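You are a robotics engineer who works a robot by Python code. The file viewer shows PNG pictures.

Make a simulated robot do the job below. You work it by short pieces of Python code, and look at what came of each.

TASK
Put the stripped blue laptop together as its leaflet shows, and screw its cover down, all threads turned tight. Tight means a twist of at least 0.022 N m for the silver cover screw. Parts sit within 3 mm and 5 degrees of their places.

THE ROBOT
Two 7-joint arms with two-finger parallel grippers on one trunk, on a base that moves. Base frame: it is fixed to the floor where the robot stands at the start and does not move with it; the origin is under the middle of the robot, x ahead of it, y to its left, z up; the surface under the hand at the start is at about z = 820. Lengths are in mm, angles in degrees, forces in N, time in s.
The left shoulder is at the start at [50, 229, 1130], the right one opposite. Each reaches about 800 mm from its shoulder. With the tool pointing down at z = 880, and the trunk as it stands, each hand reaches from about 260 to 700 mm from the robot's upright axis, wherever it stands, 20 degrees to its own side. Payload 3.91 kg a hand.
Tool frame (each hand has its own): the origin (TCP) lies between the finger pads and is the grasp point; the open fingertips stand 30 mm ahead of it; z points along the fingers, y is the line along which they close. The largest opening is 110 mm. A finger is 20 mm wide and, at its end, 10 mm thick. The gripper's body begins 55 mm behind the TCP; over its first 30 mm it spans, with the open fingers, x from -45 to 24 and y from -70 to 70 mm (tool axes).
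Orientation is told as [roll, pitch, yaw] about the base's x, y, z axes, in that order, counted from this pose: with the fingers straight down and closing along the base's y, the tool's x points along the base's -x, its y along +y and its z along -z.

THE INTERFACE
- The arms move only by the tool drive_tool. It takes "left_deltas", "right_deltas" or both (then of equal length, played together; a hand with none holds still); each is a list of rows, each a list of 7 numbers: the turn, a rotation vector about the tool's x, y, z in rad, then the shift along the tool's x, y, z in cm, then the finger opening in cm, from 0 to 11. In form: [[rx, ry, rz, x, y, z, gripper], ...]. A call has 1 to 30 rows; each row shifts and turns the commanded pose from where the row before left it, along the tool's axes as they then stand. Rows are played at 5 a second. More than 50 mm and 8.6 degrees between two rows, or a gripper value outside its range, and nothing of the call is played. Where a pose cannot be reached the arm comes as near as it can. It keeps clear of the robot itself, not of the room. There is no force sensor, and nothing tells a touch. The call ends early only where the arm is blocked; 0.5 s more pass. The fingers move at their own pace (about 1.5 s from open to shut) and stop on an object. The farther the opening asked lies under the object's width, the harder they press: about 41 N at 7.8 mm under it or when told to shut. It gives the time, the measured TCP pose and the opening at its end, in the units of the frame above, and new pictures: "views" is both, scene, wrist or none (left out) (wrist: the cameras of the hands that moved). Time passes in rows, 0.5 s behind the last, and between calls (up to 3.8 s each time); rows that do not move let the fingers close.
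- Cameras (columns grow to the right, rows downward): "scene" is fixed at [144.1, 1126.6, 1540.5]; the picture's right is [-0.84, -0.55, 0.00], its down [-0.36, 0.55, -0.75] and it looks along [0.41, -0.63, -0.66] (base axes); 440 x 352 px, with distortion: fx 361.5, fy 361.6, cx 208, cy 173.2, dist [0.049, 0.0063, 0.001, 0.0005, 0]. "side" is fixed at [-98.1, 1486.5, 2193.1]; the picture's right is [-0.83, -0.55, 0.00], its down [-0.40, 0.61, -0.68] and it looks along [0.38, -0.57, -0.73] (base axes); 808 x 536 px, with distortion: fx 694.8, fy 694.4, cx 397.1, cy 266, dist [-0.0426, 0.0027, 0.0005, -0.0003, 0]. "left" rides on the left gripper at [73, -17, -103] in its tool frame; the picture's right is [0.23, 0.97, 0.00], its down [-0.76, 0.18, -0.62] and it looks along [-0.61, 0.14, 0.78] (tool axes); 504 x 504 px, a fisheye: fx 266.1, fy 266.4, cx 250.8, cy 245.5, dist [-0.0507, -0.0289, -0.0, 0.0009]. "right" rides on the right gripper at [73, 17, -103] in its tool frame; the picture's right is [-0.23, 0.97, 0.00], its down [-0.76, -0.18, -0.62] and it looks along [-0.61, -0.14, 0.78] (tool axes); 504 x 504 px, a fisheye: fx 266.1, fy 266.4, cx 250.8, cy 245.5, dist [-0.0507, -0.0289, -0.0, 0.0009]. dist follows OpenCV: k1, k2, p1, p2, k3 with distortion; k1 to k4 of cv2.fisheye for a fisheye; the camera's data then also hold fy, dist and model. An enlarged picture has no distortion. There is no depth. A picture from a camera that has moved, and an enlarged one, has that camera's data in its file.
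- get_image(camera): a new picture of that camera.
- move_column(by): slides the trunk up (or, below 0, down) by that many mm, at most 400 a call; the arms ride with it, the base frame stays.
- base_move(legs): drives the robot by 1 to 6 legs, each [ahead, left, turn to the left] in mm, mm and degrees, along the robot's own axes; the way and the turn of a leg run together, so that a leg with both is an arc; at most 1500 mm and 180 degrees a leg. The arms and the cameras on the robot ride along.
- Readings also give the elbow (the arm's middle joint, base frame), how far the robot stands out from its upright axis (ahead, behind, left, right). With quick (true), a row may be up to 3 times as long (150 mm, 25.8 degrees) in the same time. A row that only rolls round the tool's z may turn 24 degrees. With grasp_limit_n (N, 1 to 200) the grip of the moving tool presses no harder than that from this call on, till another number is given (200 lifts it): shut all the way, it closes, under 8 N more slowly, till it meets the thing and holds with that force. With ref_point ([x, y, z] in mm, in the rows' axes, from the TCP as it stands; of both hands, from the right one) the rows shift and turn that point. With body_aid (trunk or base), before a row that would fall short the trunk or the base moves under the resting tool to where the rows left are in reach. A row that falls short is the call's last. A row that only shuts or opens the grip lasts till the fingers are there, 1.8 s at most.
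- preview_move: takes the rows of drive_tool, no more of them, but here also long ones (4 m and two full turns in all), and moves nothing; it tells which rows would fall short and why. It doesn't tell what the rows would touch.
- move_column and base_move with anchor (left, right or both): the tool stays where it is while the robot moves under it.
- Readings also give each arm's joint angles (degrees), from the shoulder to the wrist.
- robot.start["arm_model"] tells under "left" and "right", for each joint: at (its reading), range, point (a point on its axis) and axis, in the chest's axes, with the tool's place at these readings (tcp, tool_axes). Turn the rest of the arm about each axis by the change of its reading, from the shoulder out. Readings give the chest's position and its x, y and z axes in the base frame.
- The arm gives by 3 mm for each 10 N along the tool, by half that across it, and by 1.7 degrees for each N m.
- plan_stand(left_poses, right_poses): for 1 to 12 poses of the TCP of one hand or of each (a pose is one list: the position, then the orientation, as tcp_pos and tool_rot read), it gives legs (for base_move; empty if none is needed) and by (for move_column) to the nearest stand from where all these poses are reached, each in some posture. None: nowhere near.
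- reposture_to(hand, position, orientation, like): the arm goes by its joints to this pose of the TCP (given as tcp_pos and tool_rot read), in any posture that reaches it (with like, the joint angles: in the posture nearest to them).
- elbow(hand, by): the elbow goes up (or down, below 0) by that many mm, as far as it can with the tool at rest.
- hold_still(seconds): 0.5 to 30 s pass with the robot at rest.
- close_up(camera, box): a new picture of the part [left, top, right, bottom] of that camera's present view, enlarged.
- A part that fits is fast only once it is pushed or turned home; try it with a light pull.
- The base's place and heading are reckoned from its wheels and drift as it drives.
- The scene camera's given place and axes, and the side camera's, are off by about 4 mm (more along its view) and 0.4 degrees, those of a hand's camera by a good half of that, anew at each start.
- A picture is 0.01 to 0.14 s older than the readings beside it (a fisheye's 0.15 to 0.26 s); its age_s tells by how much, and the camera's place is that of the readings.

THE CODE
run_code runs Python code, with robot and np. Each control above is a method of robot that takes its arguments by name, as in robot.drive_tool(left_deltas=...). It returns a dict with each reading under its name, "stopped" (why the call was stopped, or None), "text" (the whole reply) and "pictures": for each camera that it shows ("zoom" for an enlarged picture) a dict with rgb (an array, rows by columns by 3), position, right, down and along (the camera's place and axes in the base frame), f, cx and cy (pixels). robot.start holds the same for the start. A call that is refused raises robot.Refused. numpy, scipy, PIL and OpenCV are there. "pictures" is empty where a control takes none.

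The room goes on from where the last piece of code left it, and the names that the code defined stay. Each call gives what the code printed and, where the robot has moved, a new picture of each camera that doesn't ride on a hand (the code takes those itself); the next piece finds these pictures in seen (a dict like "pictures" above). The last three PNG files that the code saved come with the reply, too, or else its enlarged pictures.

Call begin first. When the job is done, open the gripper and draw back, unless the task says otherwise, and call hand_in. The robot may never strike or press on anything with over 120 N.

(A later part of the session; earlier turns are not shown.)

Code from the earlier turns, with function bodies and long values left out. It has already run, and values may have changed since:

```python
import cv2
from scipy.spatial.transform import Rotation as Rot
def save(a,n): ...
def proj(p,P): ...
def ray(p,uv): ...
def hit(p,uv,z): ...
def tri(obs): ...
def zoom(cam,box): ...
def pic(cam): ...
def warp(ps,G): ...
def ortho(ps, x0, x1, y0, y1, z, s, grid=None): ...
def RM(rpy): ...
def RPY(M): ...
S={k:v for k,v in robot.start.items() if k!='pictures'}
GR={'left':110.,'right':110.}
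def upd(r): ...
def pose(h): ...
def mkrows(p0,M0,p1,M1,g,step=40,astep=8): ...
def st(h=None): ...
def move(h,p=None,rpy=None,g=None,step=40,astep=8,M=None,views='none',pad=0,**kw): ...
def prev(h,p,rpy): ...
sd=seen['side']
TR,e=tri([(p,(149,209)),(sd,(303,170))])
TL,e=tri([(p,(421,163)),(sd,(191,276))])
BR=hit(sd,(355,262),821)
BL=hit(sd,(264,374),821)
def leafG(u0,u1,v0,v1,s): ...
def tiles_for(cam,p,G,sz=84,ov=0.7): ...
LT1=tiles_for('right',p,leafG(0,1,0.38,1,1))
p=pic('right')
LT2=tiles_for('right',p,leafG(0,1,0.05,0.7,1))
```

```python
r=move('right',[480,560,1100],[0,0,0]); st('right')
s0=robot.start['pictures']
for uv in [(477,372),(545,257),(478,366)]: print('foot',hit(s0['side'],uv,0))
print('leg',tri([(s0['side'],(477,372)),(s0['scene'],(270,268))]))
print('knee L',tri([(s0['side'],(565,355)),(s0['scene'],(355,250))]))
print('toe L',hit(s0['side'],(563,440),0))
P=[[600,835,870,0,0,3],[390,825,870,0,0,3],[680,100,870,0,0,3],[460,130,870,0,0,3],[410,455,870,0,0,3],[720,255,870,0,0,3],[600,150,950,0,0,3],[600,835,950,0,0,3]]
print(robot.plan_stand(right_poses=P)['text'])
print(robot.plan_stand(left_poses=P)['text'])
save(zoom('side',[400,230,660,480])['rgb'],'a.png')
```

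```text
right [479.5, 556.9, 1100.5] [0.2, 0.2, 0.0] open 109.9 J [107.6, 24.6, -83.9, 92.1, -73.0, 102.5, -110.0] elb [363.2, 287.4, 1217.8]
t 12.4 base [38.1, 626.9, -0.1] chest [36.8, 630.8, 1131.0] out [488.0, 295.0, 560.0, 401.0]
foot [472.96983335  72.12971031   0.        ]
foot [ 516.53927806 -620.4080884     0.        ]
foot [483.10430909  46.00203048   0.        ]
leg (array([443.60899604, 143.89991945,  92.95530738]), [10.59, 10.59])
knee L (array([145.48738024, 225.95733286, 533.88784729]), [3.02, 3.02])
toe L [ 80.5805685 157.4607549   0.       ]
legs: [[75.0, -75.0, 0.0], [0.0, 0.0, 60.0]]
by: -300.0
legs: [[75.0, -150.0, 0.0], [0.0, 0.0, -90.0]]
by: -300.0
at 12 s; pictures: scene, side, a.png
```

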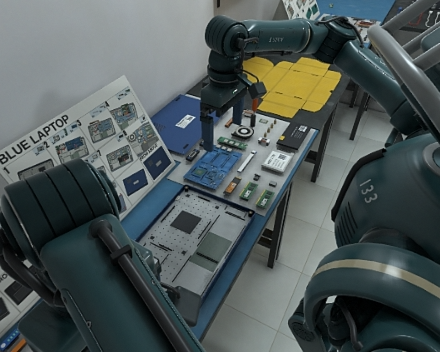

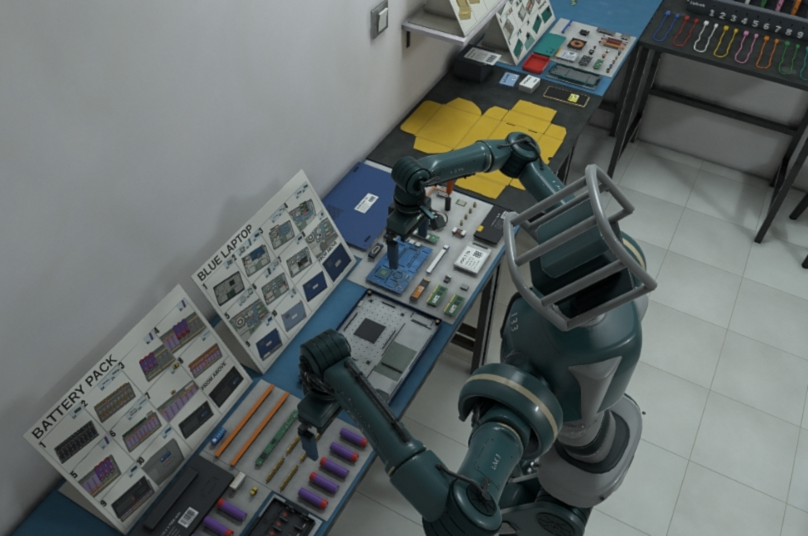

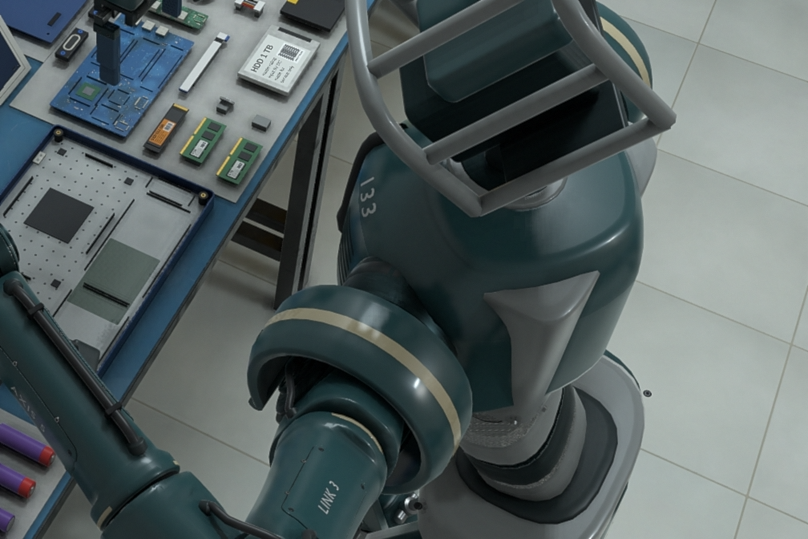

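```python
r=upd(robot.base_move(legs=[[115,35,3]])); st()
CMD={h:pose(h) for h in ('left','right')}
def move(h,p=None,rpy=None,g=None,step=40,astep=8,M=None,views='none',pad=0,**kw):
    p0,M0=CMD[h]
    p1=p0 if p is None else np.array(p,float)
    M1=M if M is not None else (M0 if rpy is None else RM(rpy))
    if g is not None: GR[h]=g
    rows=mkrows(p0,M0,p1,M1,GR[h],step,astep)+[[0,0,0,0,0,0,GR[h]/10]]*pad
    CMD[h]=(p1,M1)
    for i in range(0,len(rows),30):
        r=upd(robot.drive_tool(**{h+'_deltas':rows[i:i+30]},views=views,**kw))
        if r['stopped']:
            print(r['text']); CMD[h]=pose(h); raise RuntimeError('stopped')
    return r
def err(h):
    p,M=pose(h); return np.round(p-CMD[h][0],2),np.round(np.degrees(Rot.from_matrix(M@CMD[h][1].T).as_rotvec()),2)
for P in [[600,835,870],[390,825,870],[680,100,870],[460,130,870],[410,455,870],[720,255,870]]:
    for yaw in (3,93,-87):
        print(P,yaw,prev('right',P,[0,0,yaw])[:200])
```

```text
left [413.8, 1091.3, 1164.4] [0.0, -0.2, 2.7] open 110.2 J [24.5, 123.1, -1.6, 113.2, 128.2, -99.5, 18.7] elb [126.4, 1156.1, 1292.7]
right [595.8, 617.1, 1099.6] [0.0, 0.0, 3.0] open 109.9 J [107.6, 24.5, -83.9, 92.0, -73.1, 102.5, -110.0] elb [492.4, 341.9, 1220.9]
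t 13.9 base [151.7, 668.3, 2.6] chest [151.5, 667.8, 1130.1] out [488.0, 295.0, 560.0, 401.0]
[600, 835, 870] 3 every row is in reach
[600, 835, 870] 93 right hand would fall short: row 5, 6 (row 5: joint 7 at its end (1 is at the shoulder); short by 25.0 mm and 8.0 degrees; another posture of the arm reaches the last pose; with body_aid the robot loo
[600, 835, 870] -87 every row is in reach
[390, 825, 870] 3 every row is in reach
[390, 825, 870] 93 every row is in reach
[390, 825, 870] -87 every row is in reach
[680, 100, 870] 3 right hand would fall short: row 7, 8 (row 7: joint 7 at its end (1 is at the shoulder); short by 44.0 mm and 0.0 degrees; another posture of the arm reaches the last pose; with body_aid the robot loo
[680, 100, 870] 93 right hand would fall short: row 4, 5, 6, 7, 8 (row 4: joint 7 at its end (1 is at the shoulder); short by 53.0 mm and 9.0 degrees; another posture of the arm reaches the last pose; with body_aid the 
[680, 100, 870] -87 every row is in reach
[460, 130, 870] 3 right hand would fall short: row 7 (row 7: joint 7 at its end (1 is at the shoulder); short by 37.0 mm and 0.0 degrees; another posture of the arm reaches the last pose; with body_aid the robot looks 
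[460, 130, 870] 93 right hand would fall short: row 4, 5, 6, 7 (row 4: joint 7 at its end (1 is at the shoulder); short by 52.0 mm and 8.0 degrees; another posture of the arm reaches the last pose; with body_aid the rob
[460, 130, 870] -87 every row is in reach
[410, 455, 870] 3 right hand would fall short: row 5 (row 5: joint 4 at its end (1 is at the shoulder); short by 35.0 mm and 0.0 degrees; the last pose is in reach with the trunk moved by 50.0 mm; with body_aid the rob
[410, 455, 870] 93 right hand would fall short: row 5, 6 (row 5: joint 4, 7 at its end (1 is at the shoulder); short by 3.0 mm and 1.0 degrees; the last pose is in reach with the trunk moved by 50.0 mm; with body_aid th
[410, 455, 870] -87 right hand would fall short: row 6 (row 6: joint 4 at its end (1 is at the shoulder); short by 37.0 mm and 10.0 degrees; the last pose is in reach with the trunk moved by 50.0 mm; with body_aid the ro
[720, 255, 870] 3 every row is in reach
[720, 255, 870] 93 right hand would fall short: row 3, 4, 5, 6 (row 3: joint 7 at its end (1 is at the shoulder); short by 25.0 mm and 5.0 degrees; another posture of the arm reaches the last pose; with body_aid the rob
[720, 255, 870] -87 every row is in reach
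at 14 s; pictures: scene, side
```

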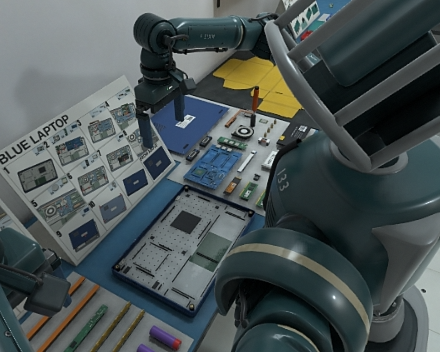

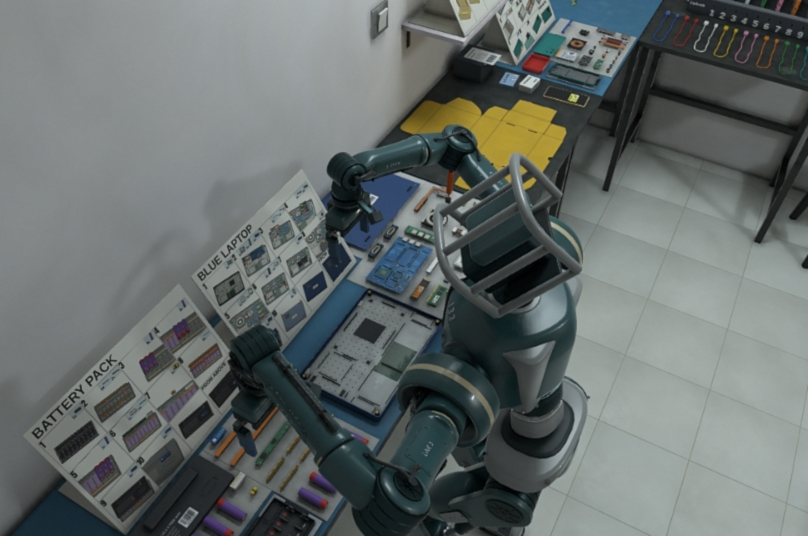

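```python
import time
t0=time.time()
r=upd(robot.move_column(by=60)); CMD={h:pose(h) for h in ('left','right')}; st()
r=move('right',[510,600,980],[0,0,-87],pad=2); st('right'); print(err('right'))
p=pic('right'); save(p['rgb'],'a.png'); print(p['position'],time.time()-t0)
def gridXY(x0,x1,y0,y1,z,n=100):
    xs=np.linspace(x0,x1,n);ys=np.linspace(y0,y1,n)
    return np.stack([np.repeat(xs[:,None],n,1),np.repeat(ys[None],n,0),np.full((n,n),float(z))],-1)
T=tiles_for('right',p,gridXY(380,630,510,760,824,101),sz=140); print(len(T),time.time()-t0)
save(ortho(T,370,640,500,800,824,4,50),'b.png')
```

```text
left [414.4, 1090.8, 1223.7] [0.0, -0.2, 2.7] open 110.2 J [24.4, 122.9, -1.5, 113.2, 128.1, -99.5, 18.8] elb [127.0, 1157.6, 1352.8]
right [596.7, 616.5, 1159.5] [0.0, 0.1, 2.8] open 109.9 J [107.6, 24.6, -84.0, 92.1, -73.1, 102.4, -110.0] elb [492.4, 344.7, 1278.5]
t 15.2 base [152.2, 668.5, 2.6] chest [151.4, 668.3, 1190.8] out [488.0, 295.0, 560.0, 401.0]
right [508.7, 601.5, 979.7] [0.2, -0.1, -86.9] open 109.9 J [96.7, 32.4, -101.2, 120.5, -89.2, 80.7, -3.0] elb [488.0, 307.2, 1217.8]
t 18.1 base [152.2, 668.5, 2.6] chest [151.2, 668.3, 1191.0] out [425.0, 295.0, 560.0, 440.0]
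(array([-1.3,  1.5, -0.3]), array([-0.09, -0.21,  0.1 ]))
[ 521.4  675.8 1082.8] 3.0420210361480713
6 9.469205379486084
at 18 s; pictures: scene, side, a.png, b.png
```

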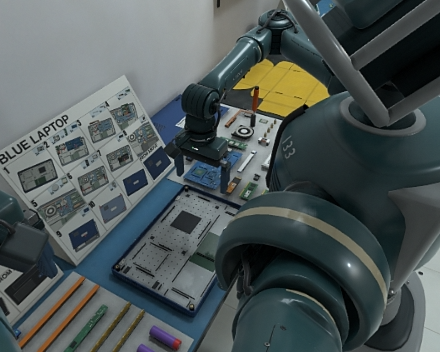

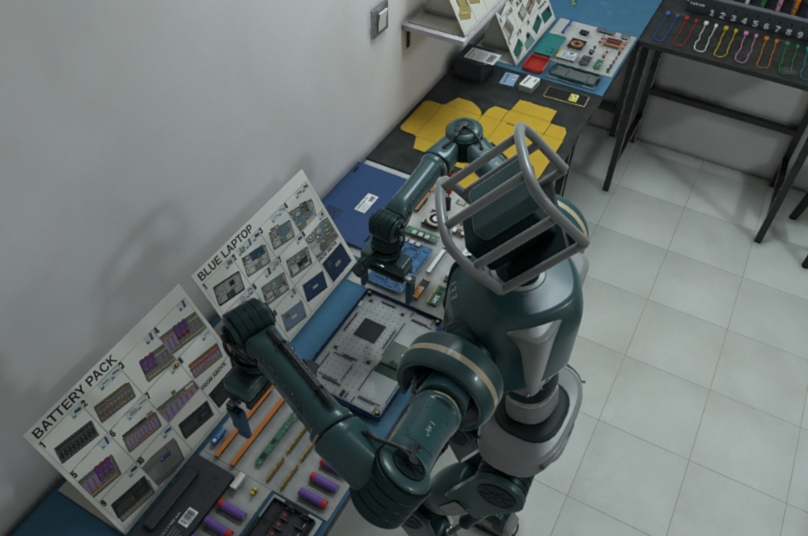

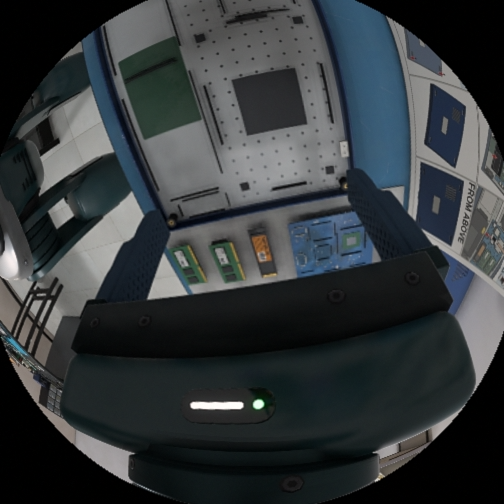

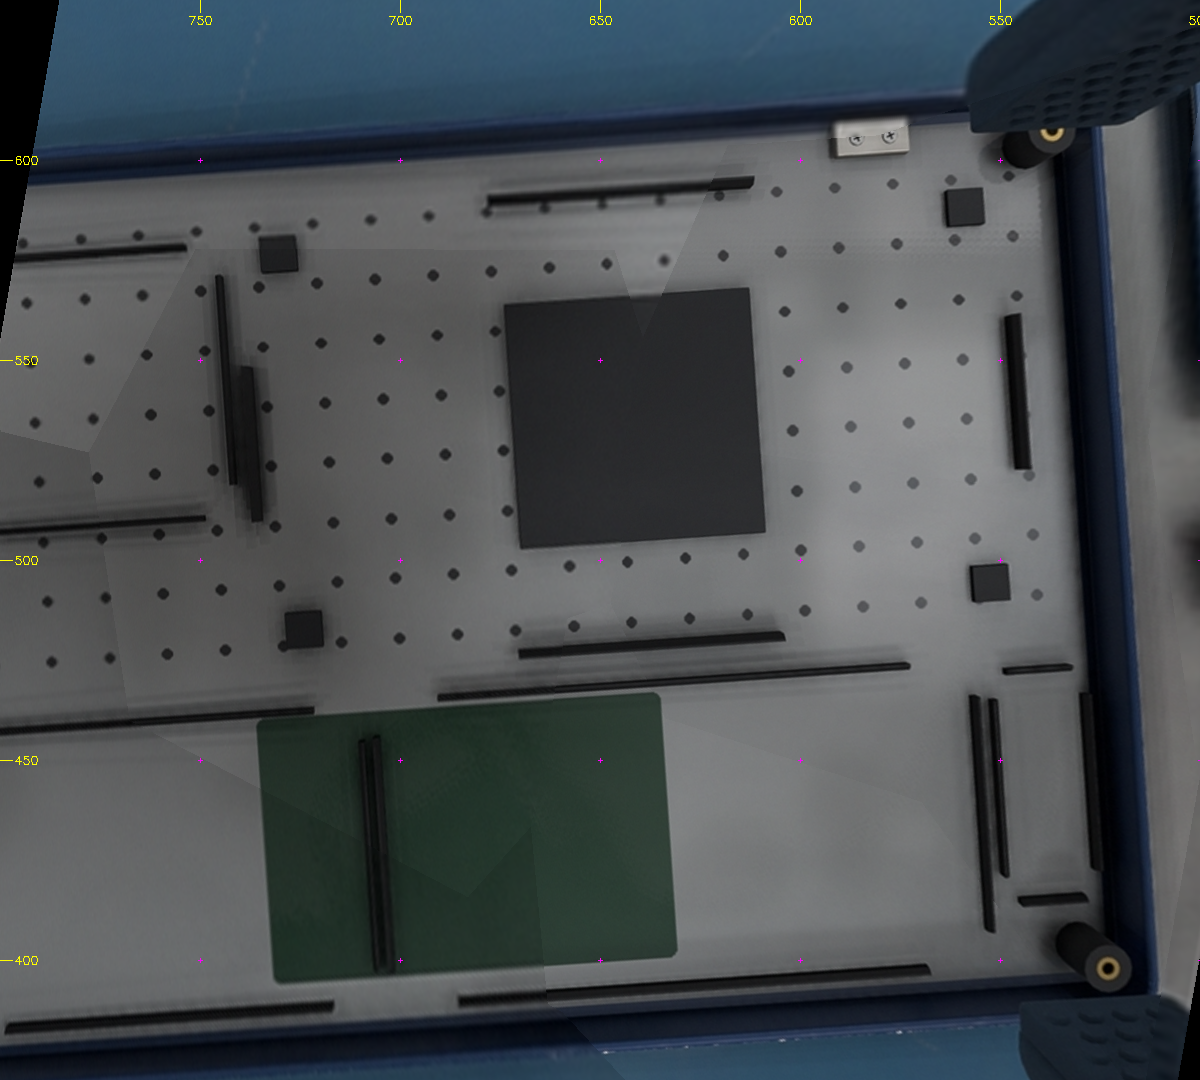

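```python
CAMT={'right':np.array([73,17,-103.]),'left':np.array([73,-17,-103.])}
def toolM(yaw,tilt=0,side=0):
    # tilt>0: fingers swing toward the camera's side (+x tool)
    return RM([0,0,yaw])@Rot.from_euler('yx',[tilt,side],degrees=True).as_matrix()
def lookpose(h,X,dist,yaw,tilt=0,off=15,side=0):
    M=toolM(yaw,tilt,side); a=np.radians(off)
    d=np.array([-np.sin(a),(-0.23 if h=='right' else 0.23)*np.sin(a),np.cos(a)]); d/=np.linalg.norm(d)
    return np.array(X,float)-M@(CAMT[h]+d*dist),M
def zoomat(cam,p,X,sz=84):
    uv=proj(p,np.array(X,float)); H,W=p['rgb'].shape[:2]; sy=sz*H/W
    x=np.clip(uv[0],sz/2,W-sz/2);y=np.clip(uv[1],sy/2,H-sy/2)
    return zoom(cam,[x-sz/2,y-sy/2,x+sz/2,y+sy/2])
CV=[]
X=[535,700,824]
for yaw,tilt,dist,off in [(-87,0,220,18),(-87,20,230,18),(-42,0,220,18),(3,0,220,18),(3,20,300,18),(-132,0,220,18),(-177,0,220,18),(-177,-10,300,18),(-87,0,330,18)]:
    P,M=lookpose('right',X,dist,yaw,tilt,off)
    move('right',P,M=M,pad=3); p=pic('right'); z=zoomat('right',p,X,150)
    CV.append((p,z,pose('right'))); print(yaw,tilt,P.round(),err('right'),S['right_joint angles'],S['chest position'])
ims=[ortho([z],490,590,640,760,824,3.5) for p,z,_ in CV]
save(np.vstack([np.hstack(ims[i:i+3]) for i in (0,3,6)]),'a.png')
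```

```text
-87 0 [534. 695. 930.] (array([-2.27,  1.35,  1.79]), array([-0.19, -0.11,  0.2 ])) [89.8, 13.4, -102.3, 102.1, -93.0, 78.1, -1.6] [151.3, 668.4, 1191.0]
-87 20 [536. 659. 932.] (array([0.33, 0.86, 1.77]), array([-0.1 , -0.01,  0.3 ])) [84.0, 32.9, -98.2, 112.9, -95.5, 61.9, -10.7] [151.2, 668.0, 1191.0]
-42 0 [538. 695. 930.] (array([-0.72,  0.71,  0.69]), array([ 0.07, -0.07,  0.2 ])) [91.3, 13.4, -103.1, 101.2, -91.5, 77.3, -47.6] [151.3, 668.8, 1185.6]
3 0 [540. 699. 930.] (array([-0.15,  2.03, -0.01]), array([ 0.11, -0.19,  0.1 ])) [91.1, 12.7, -102.8, 100.2, -91.4, 77.3, -92.9] [151.3, 668.8, 1185.6]
3 20 [ 579.  707. 1001.] (array([0.57, 1.94, 1.49]), array([ 0.08,  0.2 , -0.03])) [92.1, 7.1, -93.7, 74.5, -68.5, 95.0, -112.8] [151.3, 668.9, 1185.6]
-132 0 [530. 697. 930.] (array([0.21, 2.02, 0.39]), array([ 0.22, -0.2 ,  0.2 ])) [100.8, 10.0, -113.4, 102.3, -83.8, 66.7, 43.4] [151.1, 668.2, 1187.0]
-177 0 [530. 701. 930.] (array([-0.25,  1.17,  2.09]), array([-0.01,  0.2 , -0.1 ])) [102.5, 8.3, -115.2, 101.5, -81.6, 65.1, 88.2] [151.1, 668.2, 1186.6]
-177 -10 [586. 698. 999.] (array([0.84, 0.61, 1.04]), array([-0.09, -0.11,  0.02])) [103.2, 9.0, -107.4, 83.2, -65.3, 80.3, 68.2] [151.1, 668.2, 1186.6]
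-87 0 [ 540.  729. 1034.] (array([-0.48,  1.09,  2.04]), array([ 0.01, -0.1 ,  0.2 ])) [104.6, 8.1, -98.2, 95.8, -76.1, 82.7, -4.7] [151.2, 667.9, 1184.6]
at 37 s; pictures: scene, side, a.png
```

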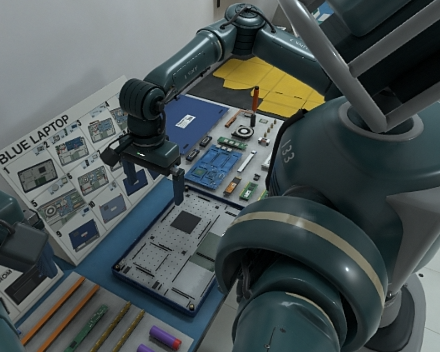

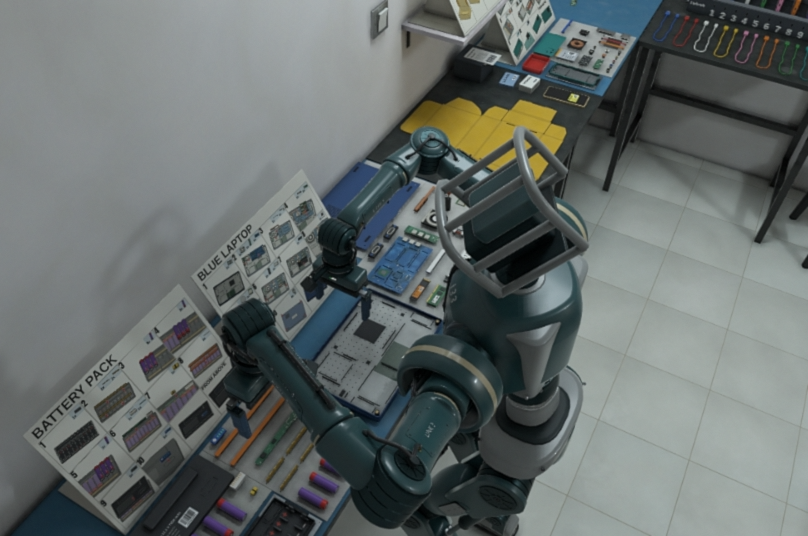

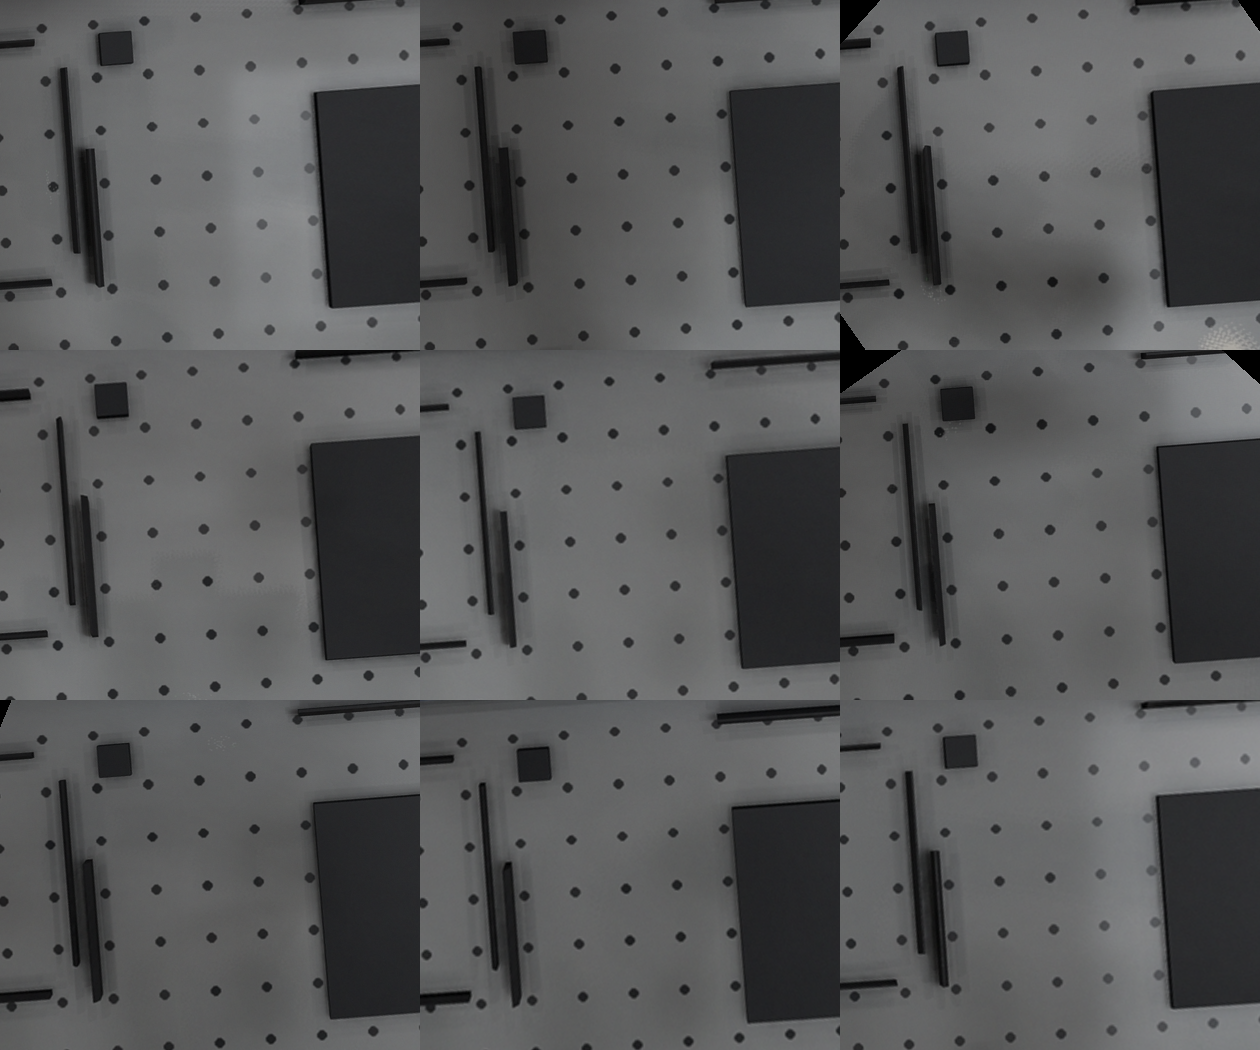

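```python
from scipy.optimize import least_squares
def dots(z,x0,x1,y0,y1,zz=824,s=8):
    im=ortho([z],x0,x1,y0,y1,zz,s); g=cv2.GaussianBlur(im.astype(np.float32).mean(2),(0,0),1.2)
    bg=cv2.morphologyEx(g,cv2.MORPH_CLOSE,cv2.getStructuringElement(cv2.MORPH_ELLIPSE,(int(5*s)|1,)*2))
    q=g/np.maximum(bg,1); m=(q<0.75).astype(np.uint8)
    n,lab,stt,cen=cv2.connectedComponentsWithStats(m); out=[]
    for i in range(1,n):
        a=stt[i,4]/s/s;w=stt[i,2]/s;h=stt[i,3]/s
        if 4<a<9 and 2.2<w<3.6 and 2.2<h<3.6:
            u,v=cen[i]; 
            if min(u,v,g.shape[1]-u,g.shape[0]-v)<3*s: continue
            ring=[g[int(v+2.6*s*np.sin(t)),int(u+2.6*s*np.cos(t))] for t in np.arange(0,6.28,0.4)]
            if min(ring)<0.8*max(ring): continue
            out.append([x1-v/s,y1-u/s,zz])
    return np.array(out)
D=[dots(z,470,600,620,790) for p,z,_ in CV]; print([len(d) for d in D])
d0=D[0]; c=d0[np.argmin(np.linalg.norm(d0[:,:2]-[540,700],axis=1))]; print(c)
def gridpts(q,ij):
    a=np.radians(q[3]); ex=np.array([np.cos(a),np.sin(a),q[6]]);ey=np.array([-np.sin(a),np.cos(a),q[7]])
    return q[:3]+ij[:,:1]*q[4]*ex+ij[:,1:]*q[5]*ey
q0=np.array([c[0],c[1],824,3.7,15,14.6,0,0])
def toij(d,q):
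    a=np.radians(q[3]); e=d[:,:2]-q[:2]
    return np.stack([(e@[np.cos(a),np.sin(a)])/q[4],(e@[-np.sin(a),np.cos(a)])/q[5]],1)
IJ=[np.round(toij(d,q0)) for d in D]; print([np.abs(toij(d,q0)-i).max().round(2) for d,i in zip(D,IJ)])
UV=[proj(z,d) for (p,z,_),d in zip(CV,D)]
def corr(p,he,dw=None,dt=None):
    C=np.stack([p['right'],p['down'],p['along']],1); q=dict(p)
    pos=p['position']+C@he[3:6]; C=C@Rot.from_rotvec(np.radians(he[:3])).as_matrix()
    if dw is not None:
        C=Rot.from_rotvec(np.radians(dw)).as_matrix()@C; pos=pos+dt
    q['position']=pos;q['right'],q['down'],q['along']=C.T
    return q
# pure PnP per view against the grid
def res(x):
    he=x[:6];q=x[6:14];o=[]
    for k,(p,z,_) in enumerate(CV):
        e=x[14+6*k:20+6*k]; zc=corr(z,he,e[:3],e[3:])
        o+= [((proj(zc,gridpts(q,IJ[k]))-UV[k])/0.3).ravel(),e[:3]/0.1,e[3:]/0.5]
    o+=[he[:3]/0.25,he[3:]/2.5,q[6:8]/0.002]
    return np.concatenate(o)
so=least_squares(res,np.r_[np.zeros(6),q0,np.zeros(6*len(CV))]); x=so.x
np.set_printoptions(suppress=True,precision=3,linewidth=150)
sig=np.sqrt(np.diag(np.linalg.inv(so.jac.T@so.jac)))
print('he',x[:6],sig[:6]);print('grid',x[6:14],sig[6:14]);print(x[14:].reshape(-1,6)); print(np.sqrt(np.mean(so.fun**2)))
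```

```text
[50, 53, 44, 49, 58, 49, 50, 56, 62]
[539.91050808 700.97170901 824.        ]
[np.float64(0.06), np.float64(0.12), np.float64(0.11), np.float64(0.11), np.float64(0.28), np.float64(0.14), np.float64(0.26), np.float64(0.28), np.float64(0.12)]
he [-0.12  -0.084 -0.055 -0.685  0.704  0.871] [0.048 0.111 0.146 0.31  0.747 1.196]
grid [538.463 701.575 831.1     4.244  14.588  14.164  -0.     -0.001] [0.252 0.241 1.171 0.178 0.055 0.053 0.001 0.001]
[[ 0.014  0.013  0.073 -0.379 -0.553 -0.093]
 [ 0.131  0.073  0.019 -0.687  0.453 -0.491]
 [ 0.022 -0.043 -0.144  0.229 -0.171  0.11 ]
 [-0.047 -0.092  0.127  0.252  0.636  0.176]
 [-0.048 -0.031 -0.004  0.372  0.019  0.5  ]
 [ 0.019 -0.033 -0.156 -0.302 -0.17  -0.014]
 [-0.026  0.026 -0.203  0.59  -0.328  0.456]
 [-0.032  0.066  0.114  0.171 -0.351 -0.429]
 [ 0.03  -0.027  0.218 -0.248  0.464 -0.216]]
0.5291594304835268
at 37 s; pictures: none, as the robot has not moved
```

```python
X=[535,700,830]
for yaw,tilt,dist,off in [(-87,-22,240,20),(-87,40,230,10),(-45,-20,240,20),(0,-20,240,20),(-130,-10,230,25),(-87,0,170,25)]:
    P,M=lookpose('right',X,dist,yaw,tilt,off)
    t=prev('right',P,RPY(M))
    if not t.startswith('every'): print(yaw,tilt,t[:200]); continue
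    move('right',P,M=M,pad=3); p=pic('right'); z=zoomat('right',p,X,150)
    CV.append((p,z,pose('right'))); print(yaw,tilt,P.round(),err('right'),S['right_joint angles'],S['chest position'])
q0=x[6:14].copy()
D=[dots(corr(z,x[:6]),470,600,620,790,831) for p,z,_ in CV]; print([len(d) for d in D])
IJ=[np.round(toij(d,q0)) for d in D]; print([float(np.abs(toij(d,q0)-i).max().round(2)) for d,i in zip(D,IJ)])
UV=[proj(corr(z,x[:6]),d) for (p,z,_),d in zip(CV,D)]
so=least_squares(res,np.r_[x[:14],np.zeros(6*len(CV))],loss='soft_l1',f_scale=2); x=so.x
sig=np.sqrt(np.diag(np.linalg.inv(so.jac.T@so.jac)))
print('he',x[:6],sig[:6]);print('grid',x[6:14],sig[6:14]);print(x[14:].reshape(-1,6)); print(np.sqrt(np.mean(so.fun**2)))
save(np.hstack([CV[-1][1]['rgb'],CV[-3][1]['rgb']]),'a.png')
```

```text
-87 -22 [534. 754. 940.] (array([1.  , 0.95, 1.55]), array([0.19, 0.2 , 0.03])) [96.6, -12.9, -111.3, 76.3, -79.3, 91.4, -4.5] [150.9, 668.2, 1191.3]
-87 40 [533. 595. 903.] (array([ 0.44, -0.41,  0.2 ]), array([0.1 , 0.01, 0.1 ])) [79.0, 52.9, -105.2, 115.5, -81.0, 37.0, -40.3] [151.3, 668.1, 1193.2]
-45 -20 [501. 737. 941.] (array([1.15, 0.78, 2.84]), array([ 0.2 , -0.06, -0.03])) [101.5, -7.2, -111.8, 99.7, -91.9, 83.0, -26.8] [151.6, 668.0, 1191.3]
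0 -20 [485. 702. 941.] (array([0.87, 0.18, 0.94]), array([ 0.47, -0.1 ,  0.27])) [105.5, 3.8, -115.8, 120.0, -107.7, 70.6, -57.1] [151.6, 667.9, 1191.3]
-130 -10 [566. 728. 929.] (array([-0.72,  1.36,  0.94]), array([ 0.09, -0.2 ,  0.02])) [94.2, 0.2, -108.9, 80.0, -77.3, 80.7, 29.5] [151.4, 668.5, 1189.8]
-87 0 [535. 698. 880.] (array([0.77, 1.42, 1.55]), array([ 0.11, -0.19,  0.1 ])) [90.9, 9.9, -112.6, 98.4, -92.7, 67.6, -1.5] [151.4, 668.4, 1189.8]
[48, 52, 44, 49, 63, 49, 51, 59, 61, 45, 58, 47, 56, 49, 30]
[0.04, 0.09, 0.03, 0.07, 0.04, 0.03, 0.05, 0.07, 0.06, 0.09, 0.11, 0.15, 0.08, 0.04, 0.12]
he [-0.106 -0.14   0.019 -0.585  0.005  1.691] [0.04  0.063 0.068 0.237 0.521 0.93 ]
grid [538.252 701.861 829.852   4.108  14.604  14.178  -0.     -0.001] [0.211 0.208 0.592 0.083 0.05  0.048 0.001 0.001]
[[ 0.021  0.019  0.03  -0.526 -0.293 -0.039]
 [ 0.117  0.061 -0.026 -0.924  0.336 -0.503]
 [ 0.041 -0.038 -0.189  0.07   0.08   0.186]
 [-0.031 -0.101  0.085  0.02   0.917  0.221]
 [-0.019 -0.067 -0.055  0.482  0.22   0.558]
 [ 0.032 -0.011 -0.201 -0.418  0.023  0.025]
 [-0.013  0.04  -0.246  0.404 -0.126  0.487]
 [-0.003  0.07   0.07   0.199 -0.319 -0.319]
 [ 0.051 -0.011  0.177 -0.26   0.628 -0.031]
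 [-0.056 -0.003  0.003  0.068 -0.56  -0.491]
 [ 0.112  0.011  0.032 -0.008 -0.621  0.472]
 [-0.055  0.008  0.005 -0.34  -0.882  0.288]
 [ 0.002  0.038  0.215  0.37   0.197 -0.823]
 [-0.039 -0.021 -0.087 -0.139 -0.069 -0.3  ]
 [ 0.002  0.018  0.145  1.101  0.461  0.136]]
0.5454407610540738
at 51 s; pictures: scene, side, a.png
```

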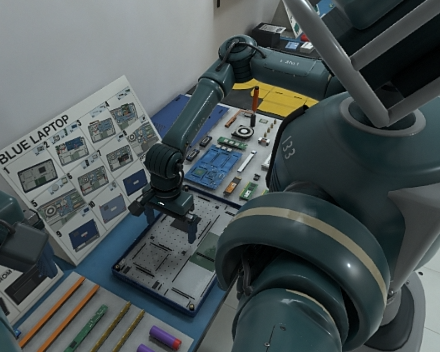

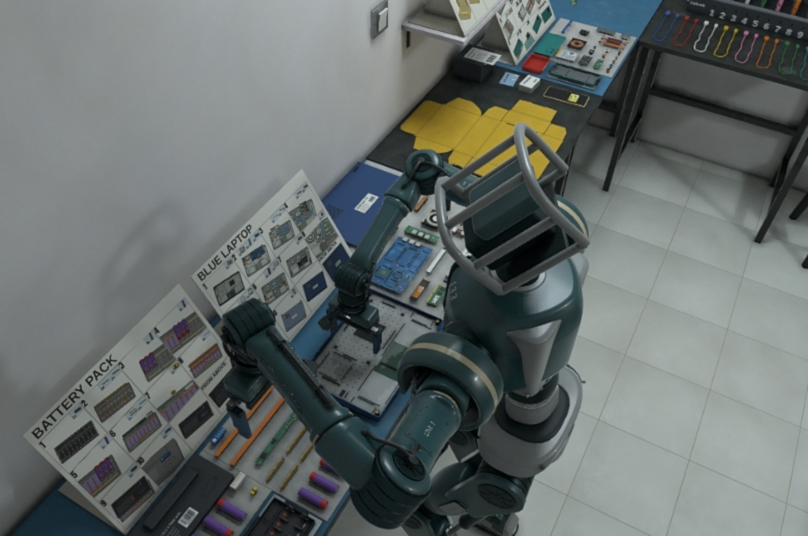

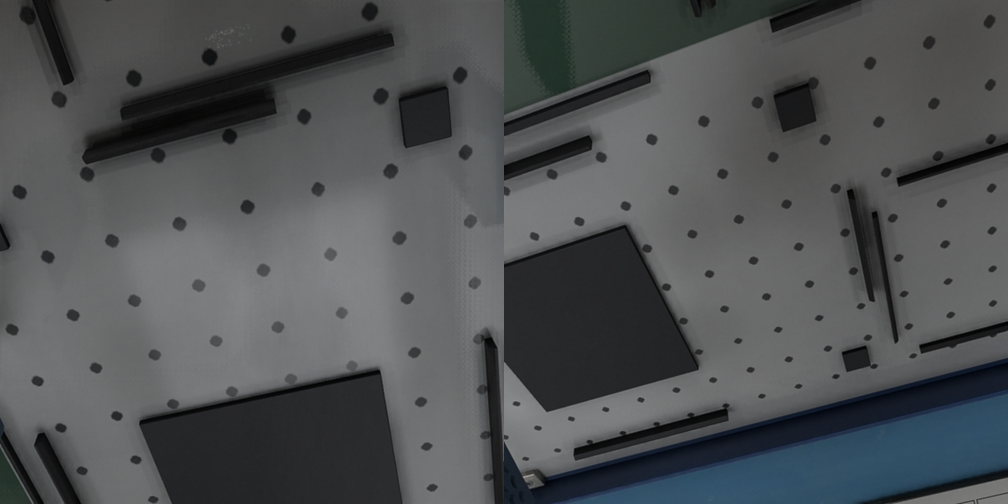

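```python
HE={'right':x[:6].copy(),'left':np.zeros(6)}; GQ=x[6:14].copy(); GQ[6:8]=0
CN={'right':None}
p_=CV[0][0]; 
def camC(p): return np.stack([p['right'],p['down'],p['along']],1)
CT={'right':np.array([[-0.23,0.97,0],[-0.76,-0.18,-0.62],[-0.61,-0.14,0.78]]).T}
CT['right']=np.mean([tp[1].T@camC(p) for p,z,tp in CV],0); U_,_,V_=np.linalg.svd(CT['right']); CT['right']=U_@V_
CAMT['right']=np.mean([tp[1].T@(p['position']-tp[0]) for p,z,tp in CV],0); print(CT['right'],CAMT['right'])
def toolof(z,h='right'):
    # tool pose from a corrected camera
    he=HE[h]; C=camC(z)@Rot.from_rotvec(np.radians(he[:3])).as_matrix().T
    pos=z['position']-C@he[3:6]; M=C@CT[h].T
    return pos-M@CAMT[h],M
def pnp_dots(z,box=(470,600,530,830)):
    zc=corr(z,HE['right']); d=dots(zc,*box,GQ[2]); 
    ij=np.round(toij(d,GQ)); ok=np.abs(toij(d,GQ)-ij).max(1)<0.2; uv=proj(zc,d[ok]); Xg=gridpts(GQ,ij[ok])
    f=lambda e: np.r_[((proj(corr(z,HE['right'],e[:3],e[3:]),Xg)-uv)/0.3).ravel(),e[:3]/0.12,e[3:]/0.55]
    so=least_squares(f,np.zeros(6),loss='soft_l1',f_scale=2); e=so.x
    return corr(z,HE['right'],e[:3],e[3:]),ok.sum()
P0=np.array([535,700,875.])
move('right',P0,[0,0,-86],pad=3)
for d in [(0,0,0),(0,0,0),(0.3,0,0),(0.6,0,0),(0.9,0,0),(0.6,0,0),(0.3,0,0),(0.3,0.5,0),(0.3,1,0),(0.3,0.5,0),(0.3,0.5,-0.5),(0.3,0.5,-1),(0.3,0.5,-0.5)]:
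    move('right',P0+d,pad=2); p=pic('right'); z=zoomat('right',p,[535,715,830],150)
    zc,n=pnp_dots(z); tp,tM=toolof(zc)
    print(d,'read',pose('right')[0]-P0,'vis',(tp-P0).round(2),RPY(tM).round(2),n)
```

```text
[[-0.227 -0.761 -0.608]
 [ 0.974 -0.178 -0.141]
 [-0.001 -0.624  0.782]] [  73.051   16.673 -103.7  ]
(0, 0, 0) read [0.7 0.8 2.1] vis [-0.29  0.16  2.31] [  0.2    0.16 -85.97] 29
(0, 0, 0) read [0.7 0.8 2.2] vis [-0.28  0.18  2.34] [  0.19   0.16 -85.97] 29
(0.3, 0, 0) read [0.7 0.8 2.2] vis [-0.29  0.19  2.33] [  0.19   0.16 -85.97] 29
(0.6, 0, 0) read [1.  0.  2.5] vis [0.72 0.64 2.35] [  0.13   0.23 -86.01] 28
(0.9, 0, 0) read [0.9 0.  2.4] vis [0.51 0.7  2.22] [  0.13   0.26 -85.98] 30
(0.6, 0, 0) read [0.9 0.  2.5] vis [0.55 0.69 2.22] [  0.14   0.25 -85.99] 30
(0.3, 0, 0) read [0.9 0.  2.5] vis [0.55 0.66 2.2 ] [  0.14   0.26 -85.99] 30
(0.3, 0.5, 0) read [0.9 0.  2.5] vis [0.56 0.68 2.22] [  0.13   0.25 -85.99] 29
(0.3, 1, 0) read [0.2 1.7 2.5] vis [0.02 1.45 2.34] [  0.19   0.2  -85.96] 28
(0.3, 0.5, 0) read [-0.9  2.9  0.4] vis [0.05 1.51 1.39] [  0.23   0.2  -85.95] 29
(0.3, 0.5, -0.5) read [-1.   2.9  0.5] vis [0.04 1.53 1.44] [  0.23   0.19 -85.94] 29
(0.3, 0.5, -1) read [-0.2  1.8 -0.2] vis [-0.71  1.07  0.47] [  0.18   0.14 -85.95] 27
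(0.3, 0.5, -0.5) read [0.8 1.8 0.1] vis [0.06 1.31 1.17] [  0.18   0.21 -86.  ] 30
at 61 s; pictures: scene, side, 214_zoom.png, 217_zoom.png, 220_zoom.png
```

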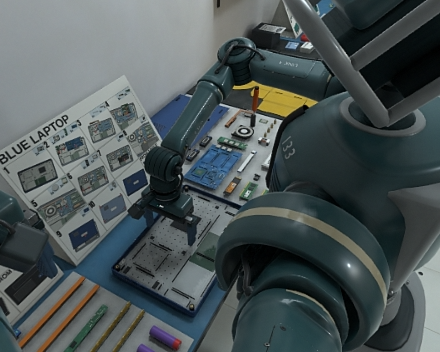

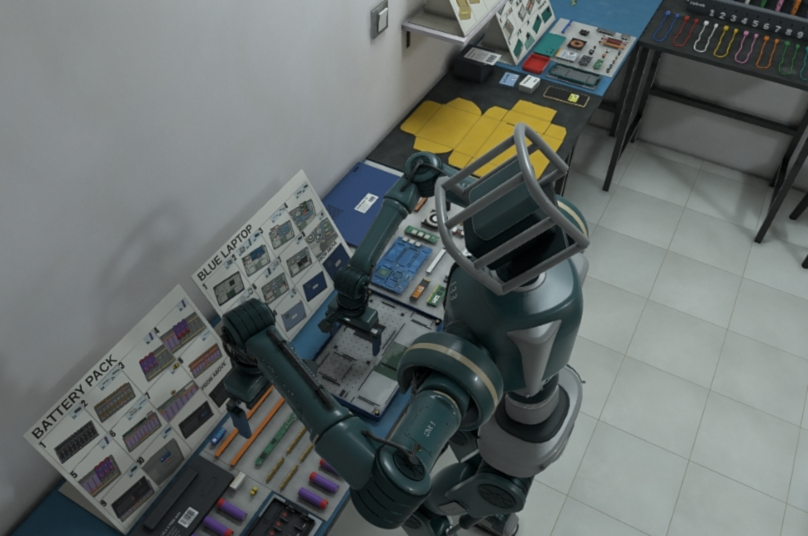

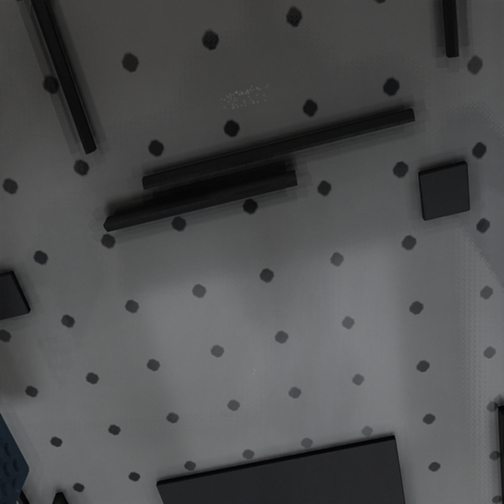

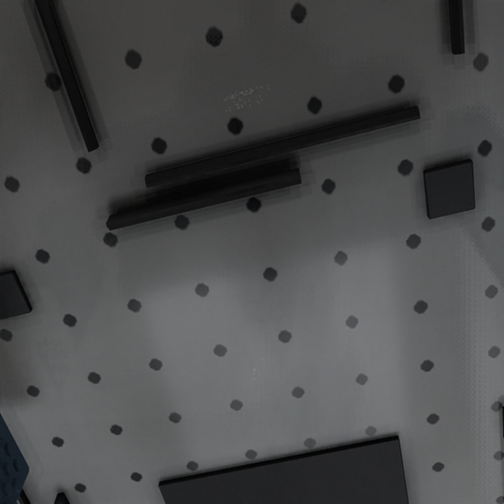

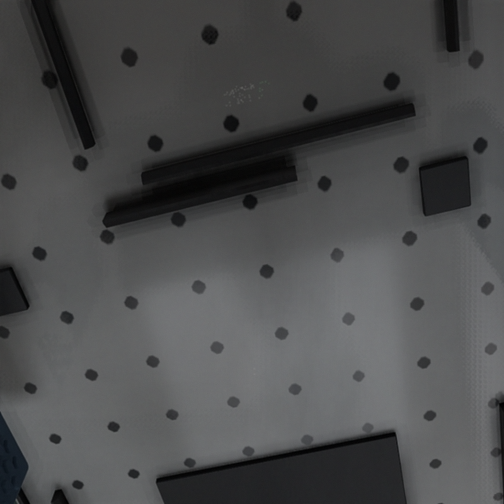

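```python
TH=GQ[3]; OW=np.array([GQ[0],GQ[1],0]); RW=Rot.from_euler('z',TH,degrees=True).as_matrix()
def W(a,b=None,z=None):
    v=np.asarray(a,float) if b is None else np.array([a,b,z],float)
    return v@RW.T+OW
def Wi(P): return (np.asarray(P,float)-OW)@RW
def gridW(a0,a1,b0,b1,z,s):
    xs=a1-np.arange(int(round((a1-a0)*s)))/s; ys=b1-np.arange(int(round((b1-b0)*s)))/s
    return W(np.stack([np.repeat(xs[:,None],len(ys),1),np.repeat(ys[None],len(xs),0),np.full((len(xs),len(ys)),float(z))],-1))
def bright(im,gam=0.7): return (255*(im/255.)**gam).astype(np.uint8)
def oW(ps,a0,a1,b0,b1,z,s,grid=10,gam=0.7,marks=True):
    if isinstance(ps,dict): ps=[ps]
    im=bright(warp(ps,gridW(a0,a1,b0,b1,z,s)),gam)
    if grid:
        for a in np.arange(np.ceil(a0/grid)*grid,a1,grid):
            v=int(round((a1-a)*s)); cv2.line(im,(0,v),(8,v),(255,255,0),1); cv2.putText(im,'%d'%a,(10,v+4),0,0.38,(255,255,0),1)
            if marks:
              for b in np.arange(np.ceil(b0/grid)*grid,b1,grid):
                u=int(round((b1-b)*s)); cv2.drawMarker(im,(u,v),(255,0,255),cv2.MARKER_CROSS,3,1)
        for b in np.arange(np.ceil(b0/grid)*grid,b1,grid):
            u=int(round((b1-b)*s)); cv2.line(im,(u,0),(u,8),(255,255,0),1); cv2.putText(im,'%d'%b,(u-12,20),0,0.38,(255,255,0),1)
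    return im
VIEWS={}
def view(name,Xw,dist=220,yaw=-90,tilt=18,off=18,sz=(150,),side=0,h='right',minz=900):
    X=W(Xw); P,M=lookpose(h,X,dist,yaw+TH,tilt,off,side)
    assert P[2]>=minz,P
    t=robot.preview_move(**{h+'_deltas':mkrows(*CMD[h],P,M,GR[h],80,16)})['text']
    if not t.startswith('every'): print(name,t[:260]); return None
    move(h,P,M=M,pad=2); p=pic(h); zs=[zoomat(h,p,X,s) for s in sz]
    VIEWS[name]=dict(p=p,z=zs,h=h,e=np.zeros(6),X=X); return VIEWS[name]
def cams(name):
    v=VIEWS[name]; return [corr(z,HE[v['h']],v['e'][:3],v['e'][3:]) for z in v['z']]
move('right',[520,700,930],pad=0)
for i,(a,b) in enumerate([(15,85),(15,-10),(15,-115),(-85,-115),(-85,-10),(-85,85)]):
    view('s%d'%i,[a,b,830],dist=230,sz=(170,))
for k in ['s%d'%i for i in range(6)]:
    v=VIEWS[k]; zc=cams(k)[0]; X=v['X']
    d=dots(zc,X[0]-80,X[0]+80,X[1]-80,X[1]+80,GQ[2]); f=toij(d,GQ); print(k,len(d),(f-np.round(f)).mean(0)*14.4,(f-np.round(f)).std(0)*14.4)
save(oW([cams('s%d'%i)[0] for i in range(6)],-165,85,-195,160,830,4,20),'a.png')
```

```text
s0 48 [-0.667  1.665] [0.075 0.119]
s1 51 [0.072 1.4  ] [0.128 0.136]
s2 42 [-0.31  -1.688] [0.078 0.111]
s3 21 [-2.528  0.789] [0.065 0.081]
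s4 26 [-0.806 -1.278] [0.077 0.052]
s5 25 [-0.513  0.065] [0.071 0.155]
at 70 s; pictures: scene, side, a.png
```

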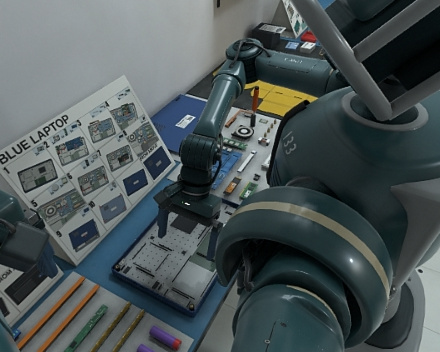

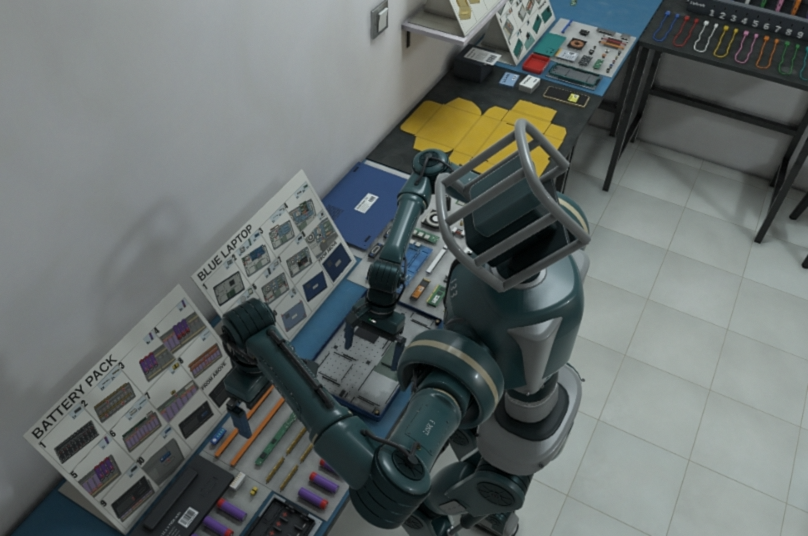

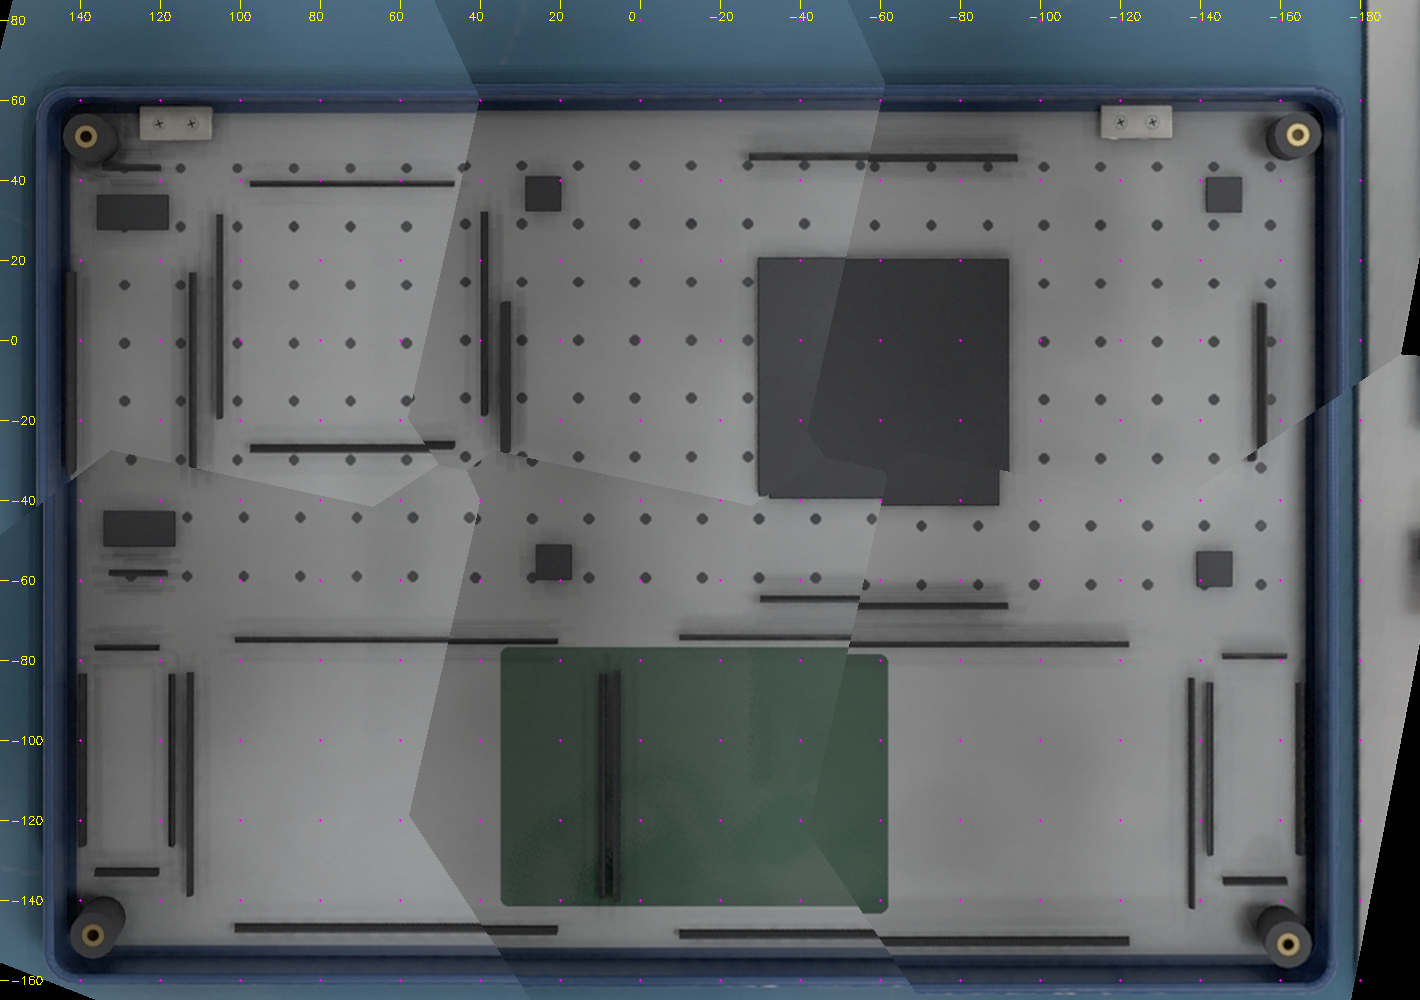

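```python
def regdots(name,h=None):
    v=VIEWS[name]; X=v['X']; z=v['z'][0]; he=HE[v['h']]
    zc=corr(z,he); d=dots(zc,X[0]-90,X[0]+90,X[1]-90,X[1]+90,GQ[2]); f=toij(d,GQ); ij=np.round(f)
    off=np.median(f-ij,0); ok=np.abs(f-ij-off).max(1)<0.08
    uv=proj(zc,d[ok]); Xg=gridpts(GQ,ij[ok])
    fn=lambda e: np.r_[((proj(corr(z,he,e[:3],e[3:]),Xg)-uv)/0.3).ravel(),e[:3]/0.15,e[3:]/0.8]
    so=least_squares(fn,np.zeros(6),loss='soft_l1',f_scale=2); v['e']=so.x
    return ok.sum(),so.x.round(2),np.sqrt(np.mean(so.fun**2)).round(2)
for i in range(6): print(regdots('s%d'%i))
SH=[cams('s%d'%i)[0] for i in range(6)]
save(oW(SH,-165,70,-20,155,832,6,10),'a.png'); save(oW(SH,-165,70,-185,-10,832,6,10),'b.png')
```

```text
(np.int64(48), array([-0.04, -0.12, -0.01,  0.41, -1.37,  0.65]), np.float64(0.52))
(np.int64(56), array([ 0.15, -0.04, -0.03, -0.01, -2.06,  0.9 ]), np.float64(0.54))
(np.int64(43), array([ 0.34, -0.08, -0.04, -0.05,  0.27,  0.61]), np.float64(0.49))
(np.int64(24), array([ 0.06, -0.09, -0.03,  2.21, -0.85,  0.32]), np.float64(0.72))
(np.int64(30), array([-0.06,  0.02, -0.  ,  0.79,  1.57,  0.05]), np.float64(0.67))
(np.int64(28), array([-0.02,  0.02,  0.06,  0.48,  0.09,  0.8 ]), np.float64(0.67))
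at 70 s; pictures: a.png, b.png
```

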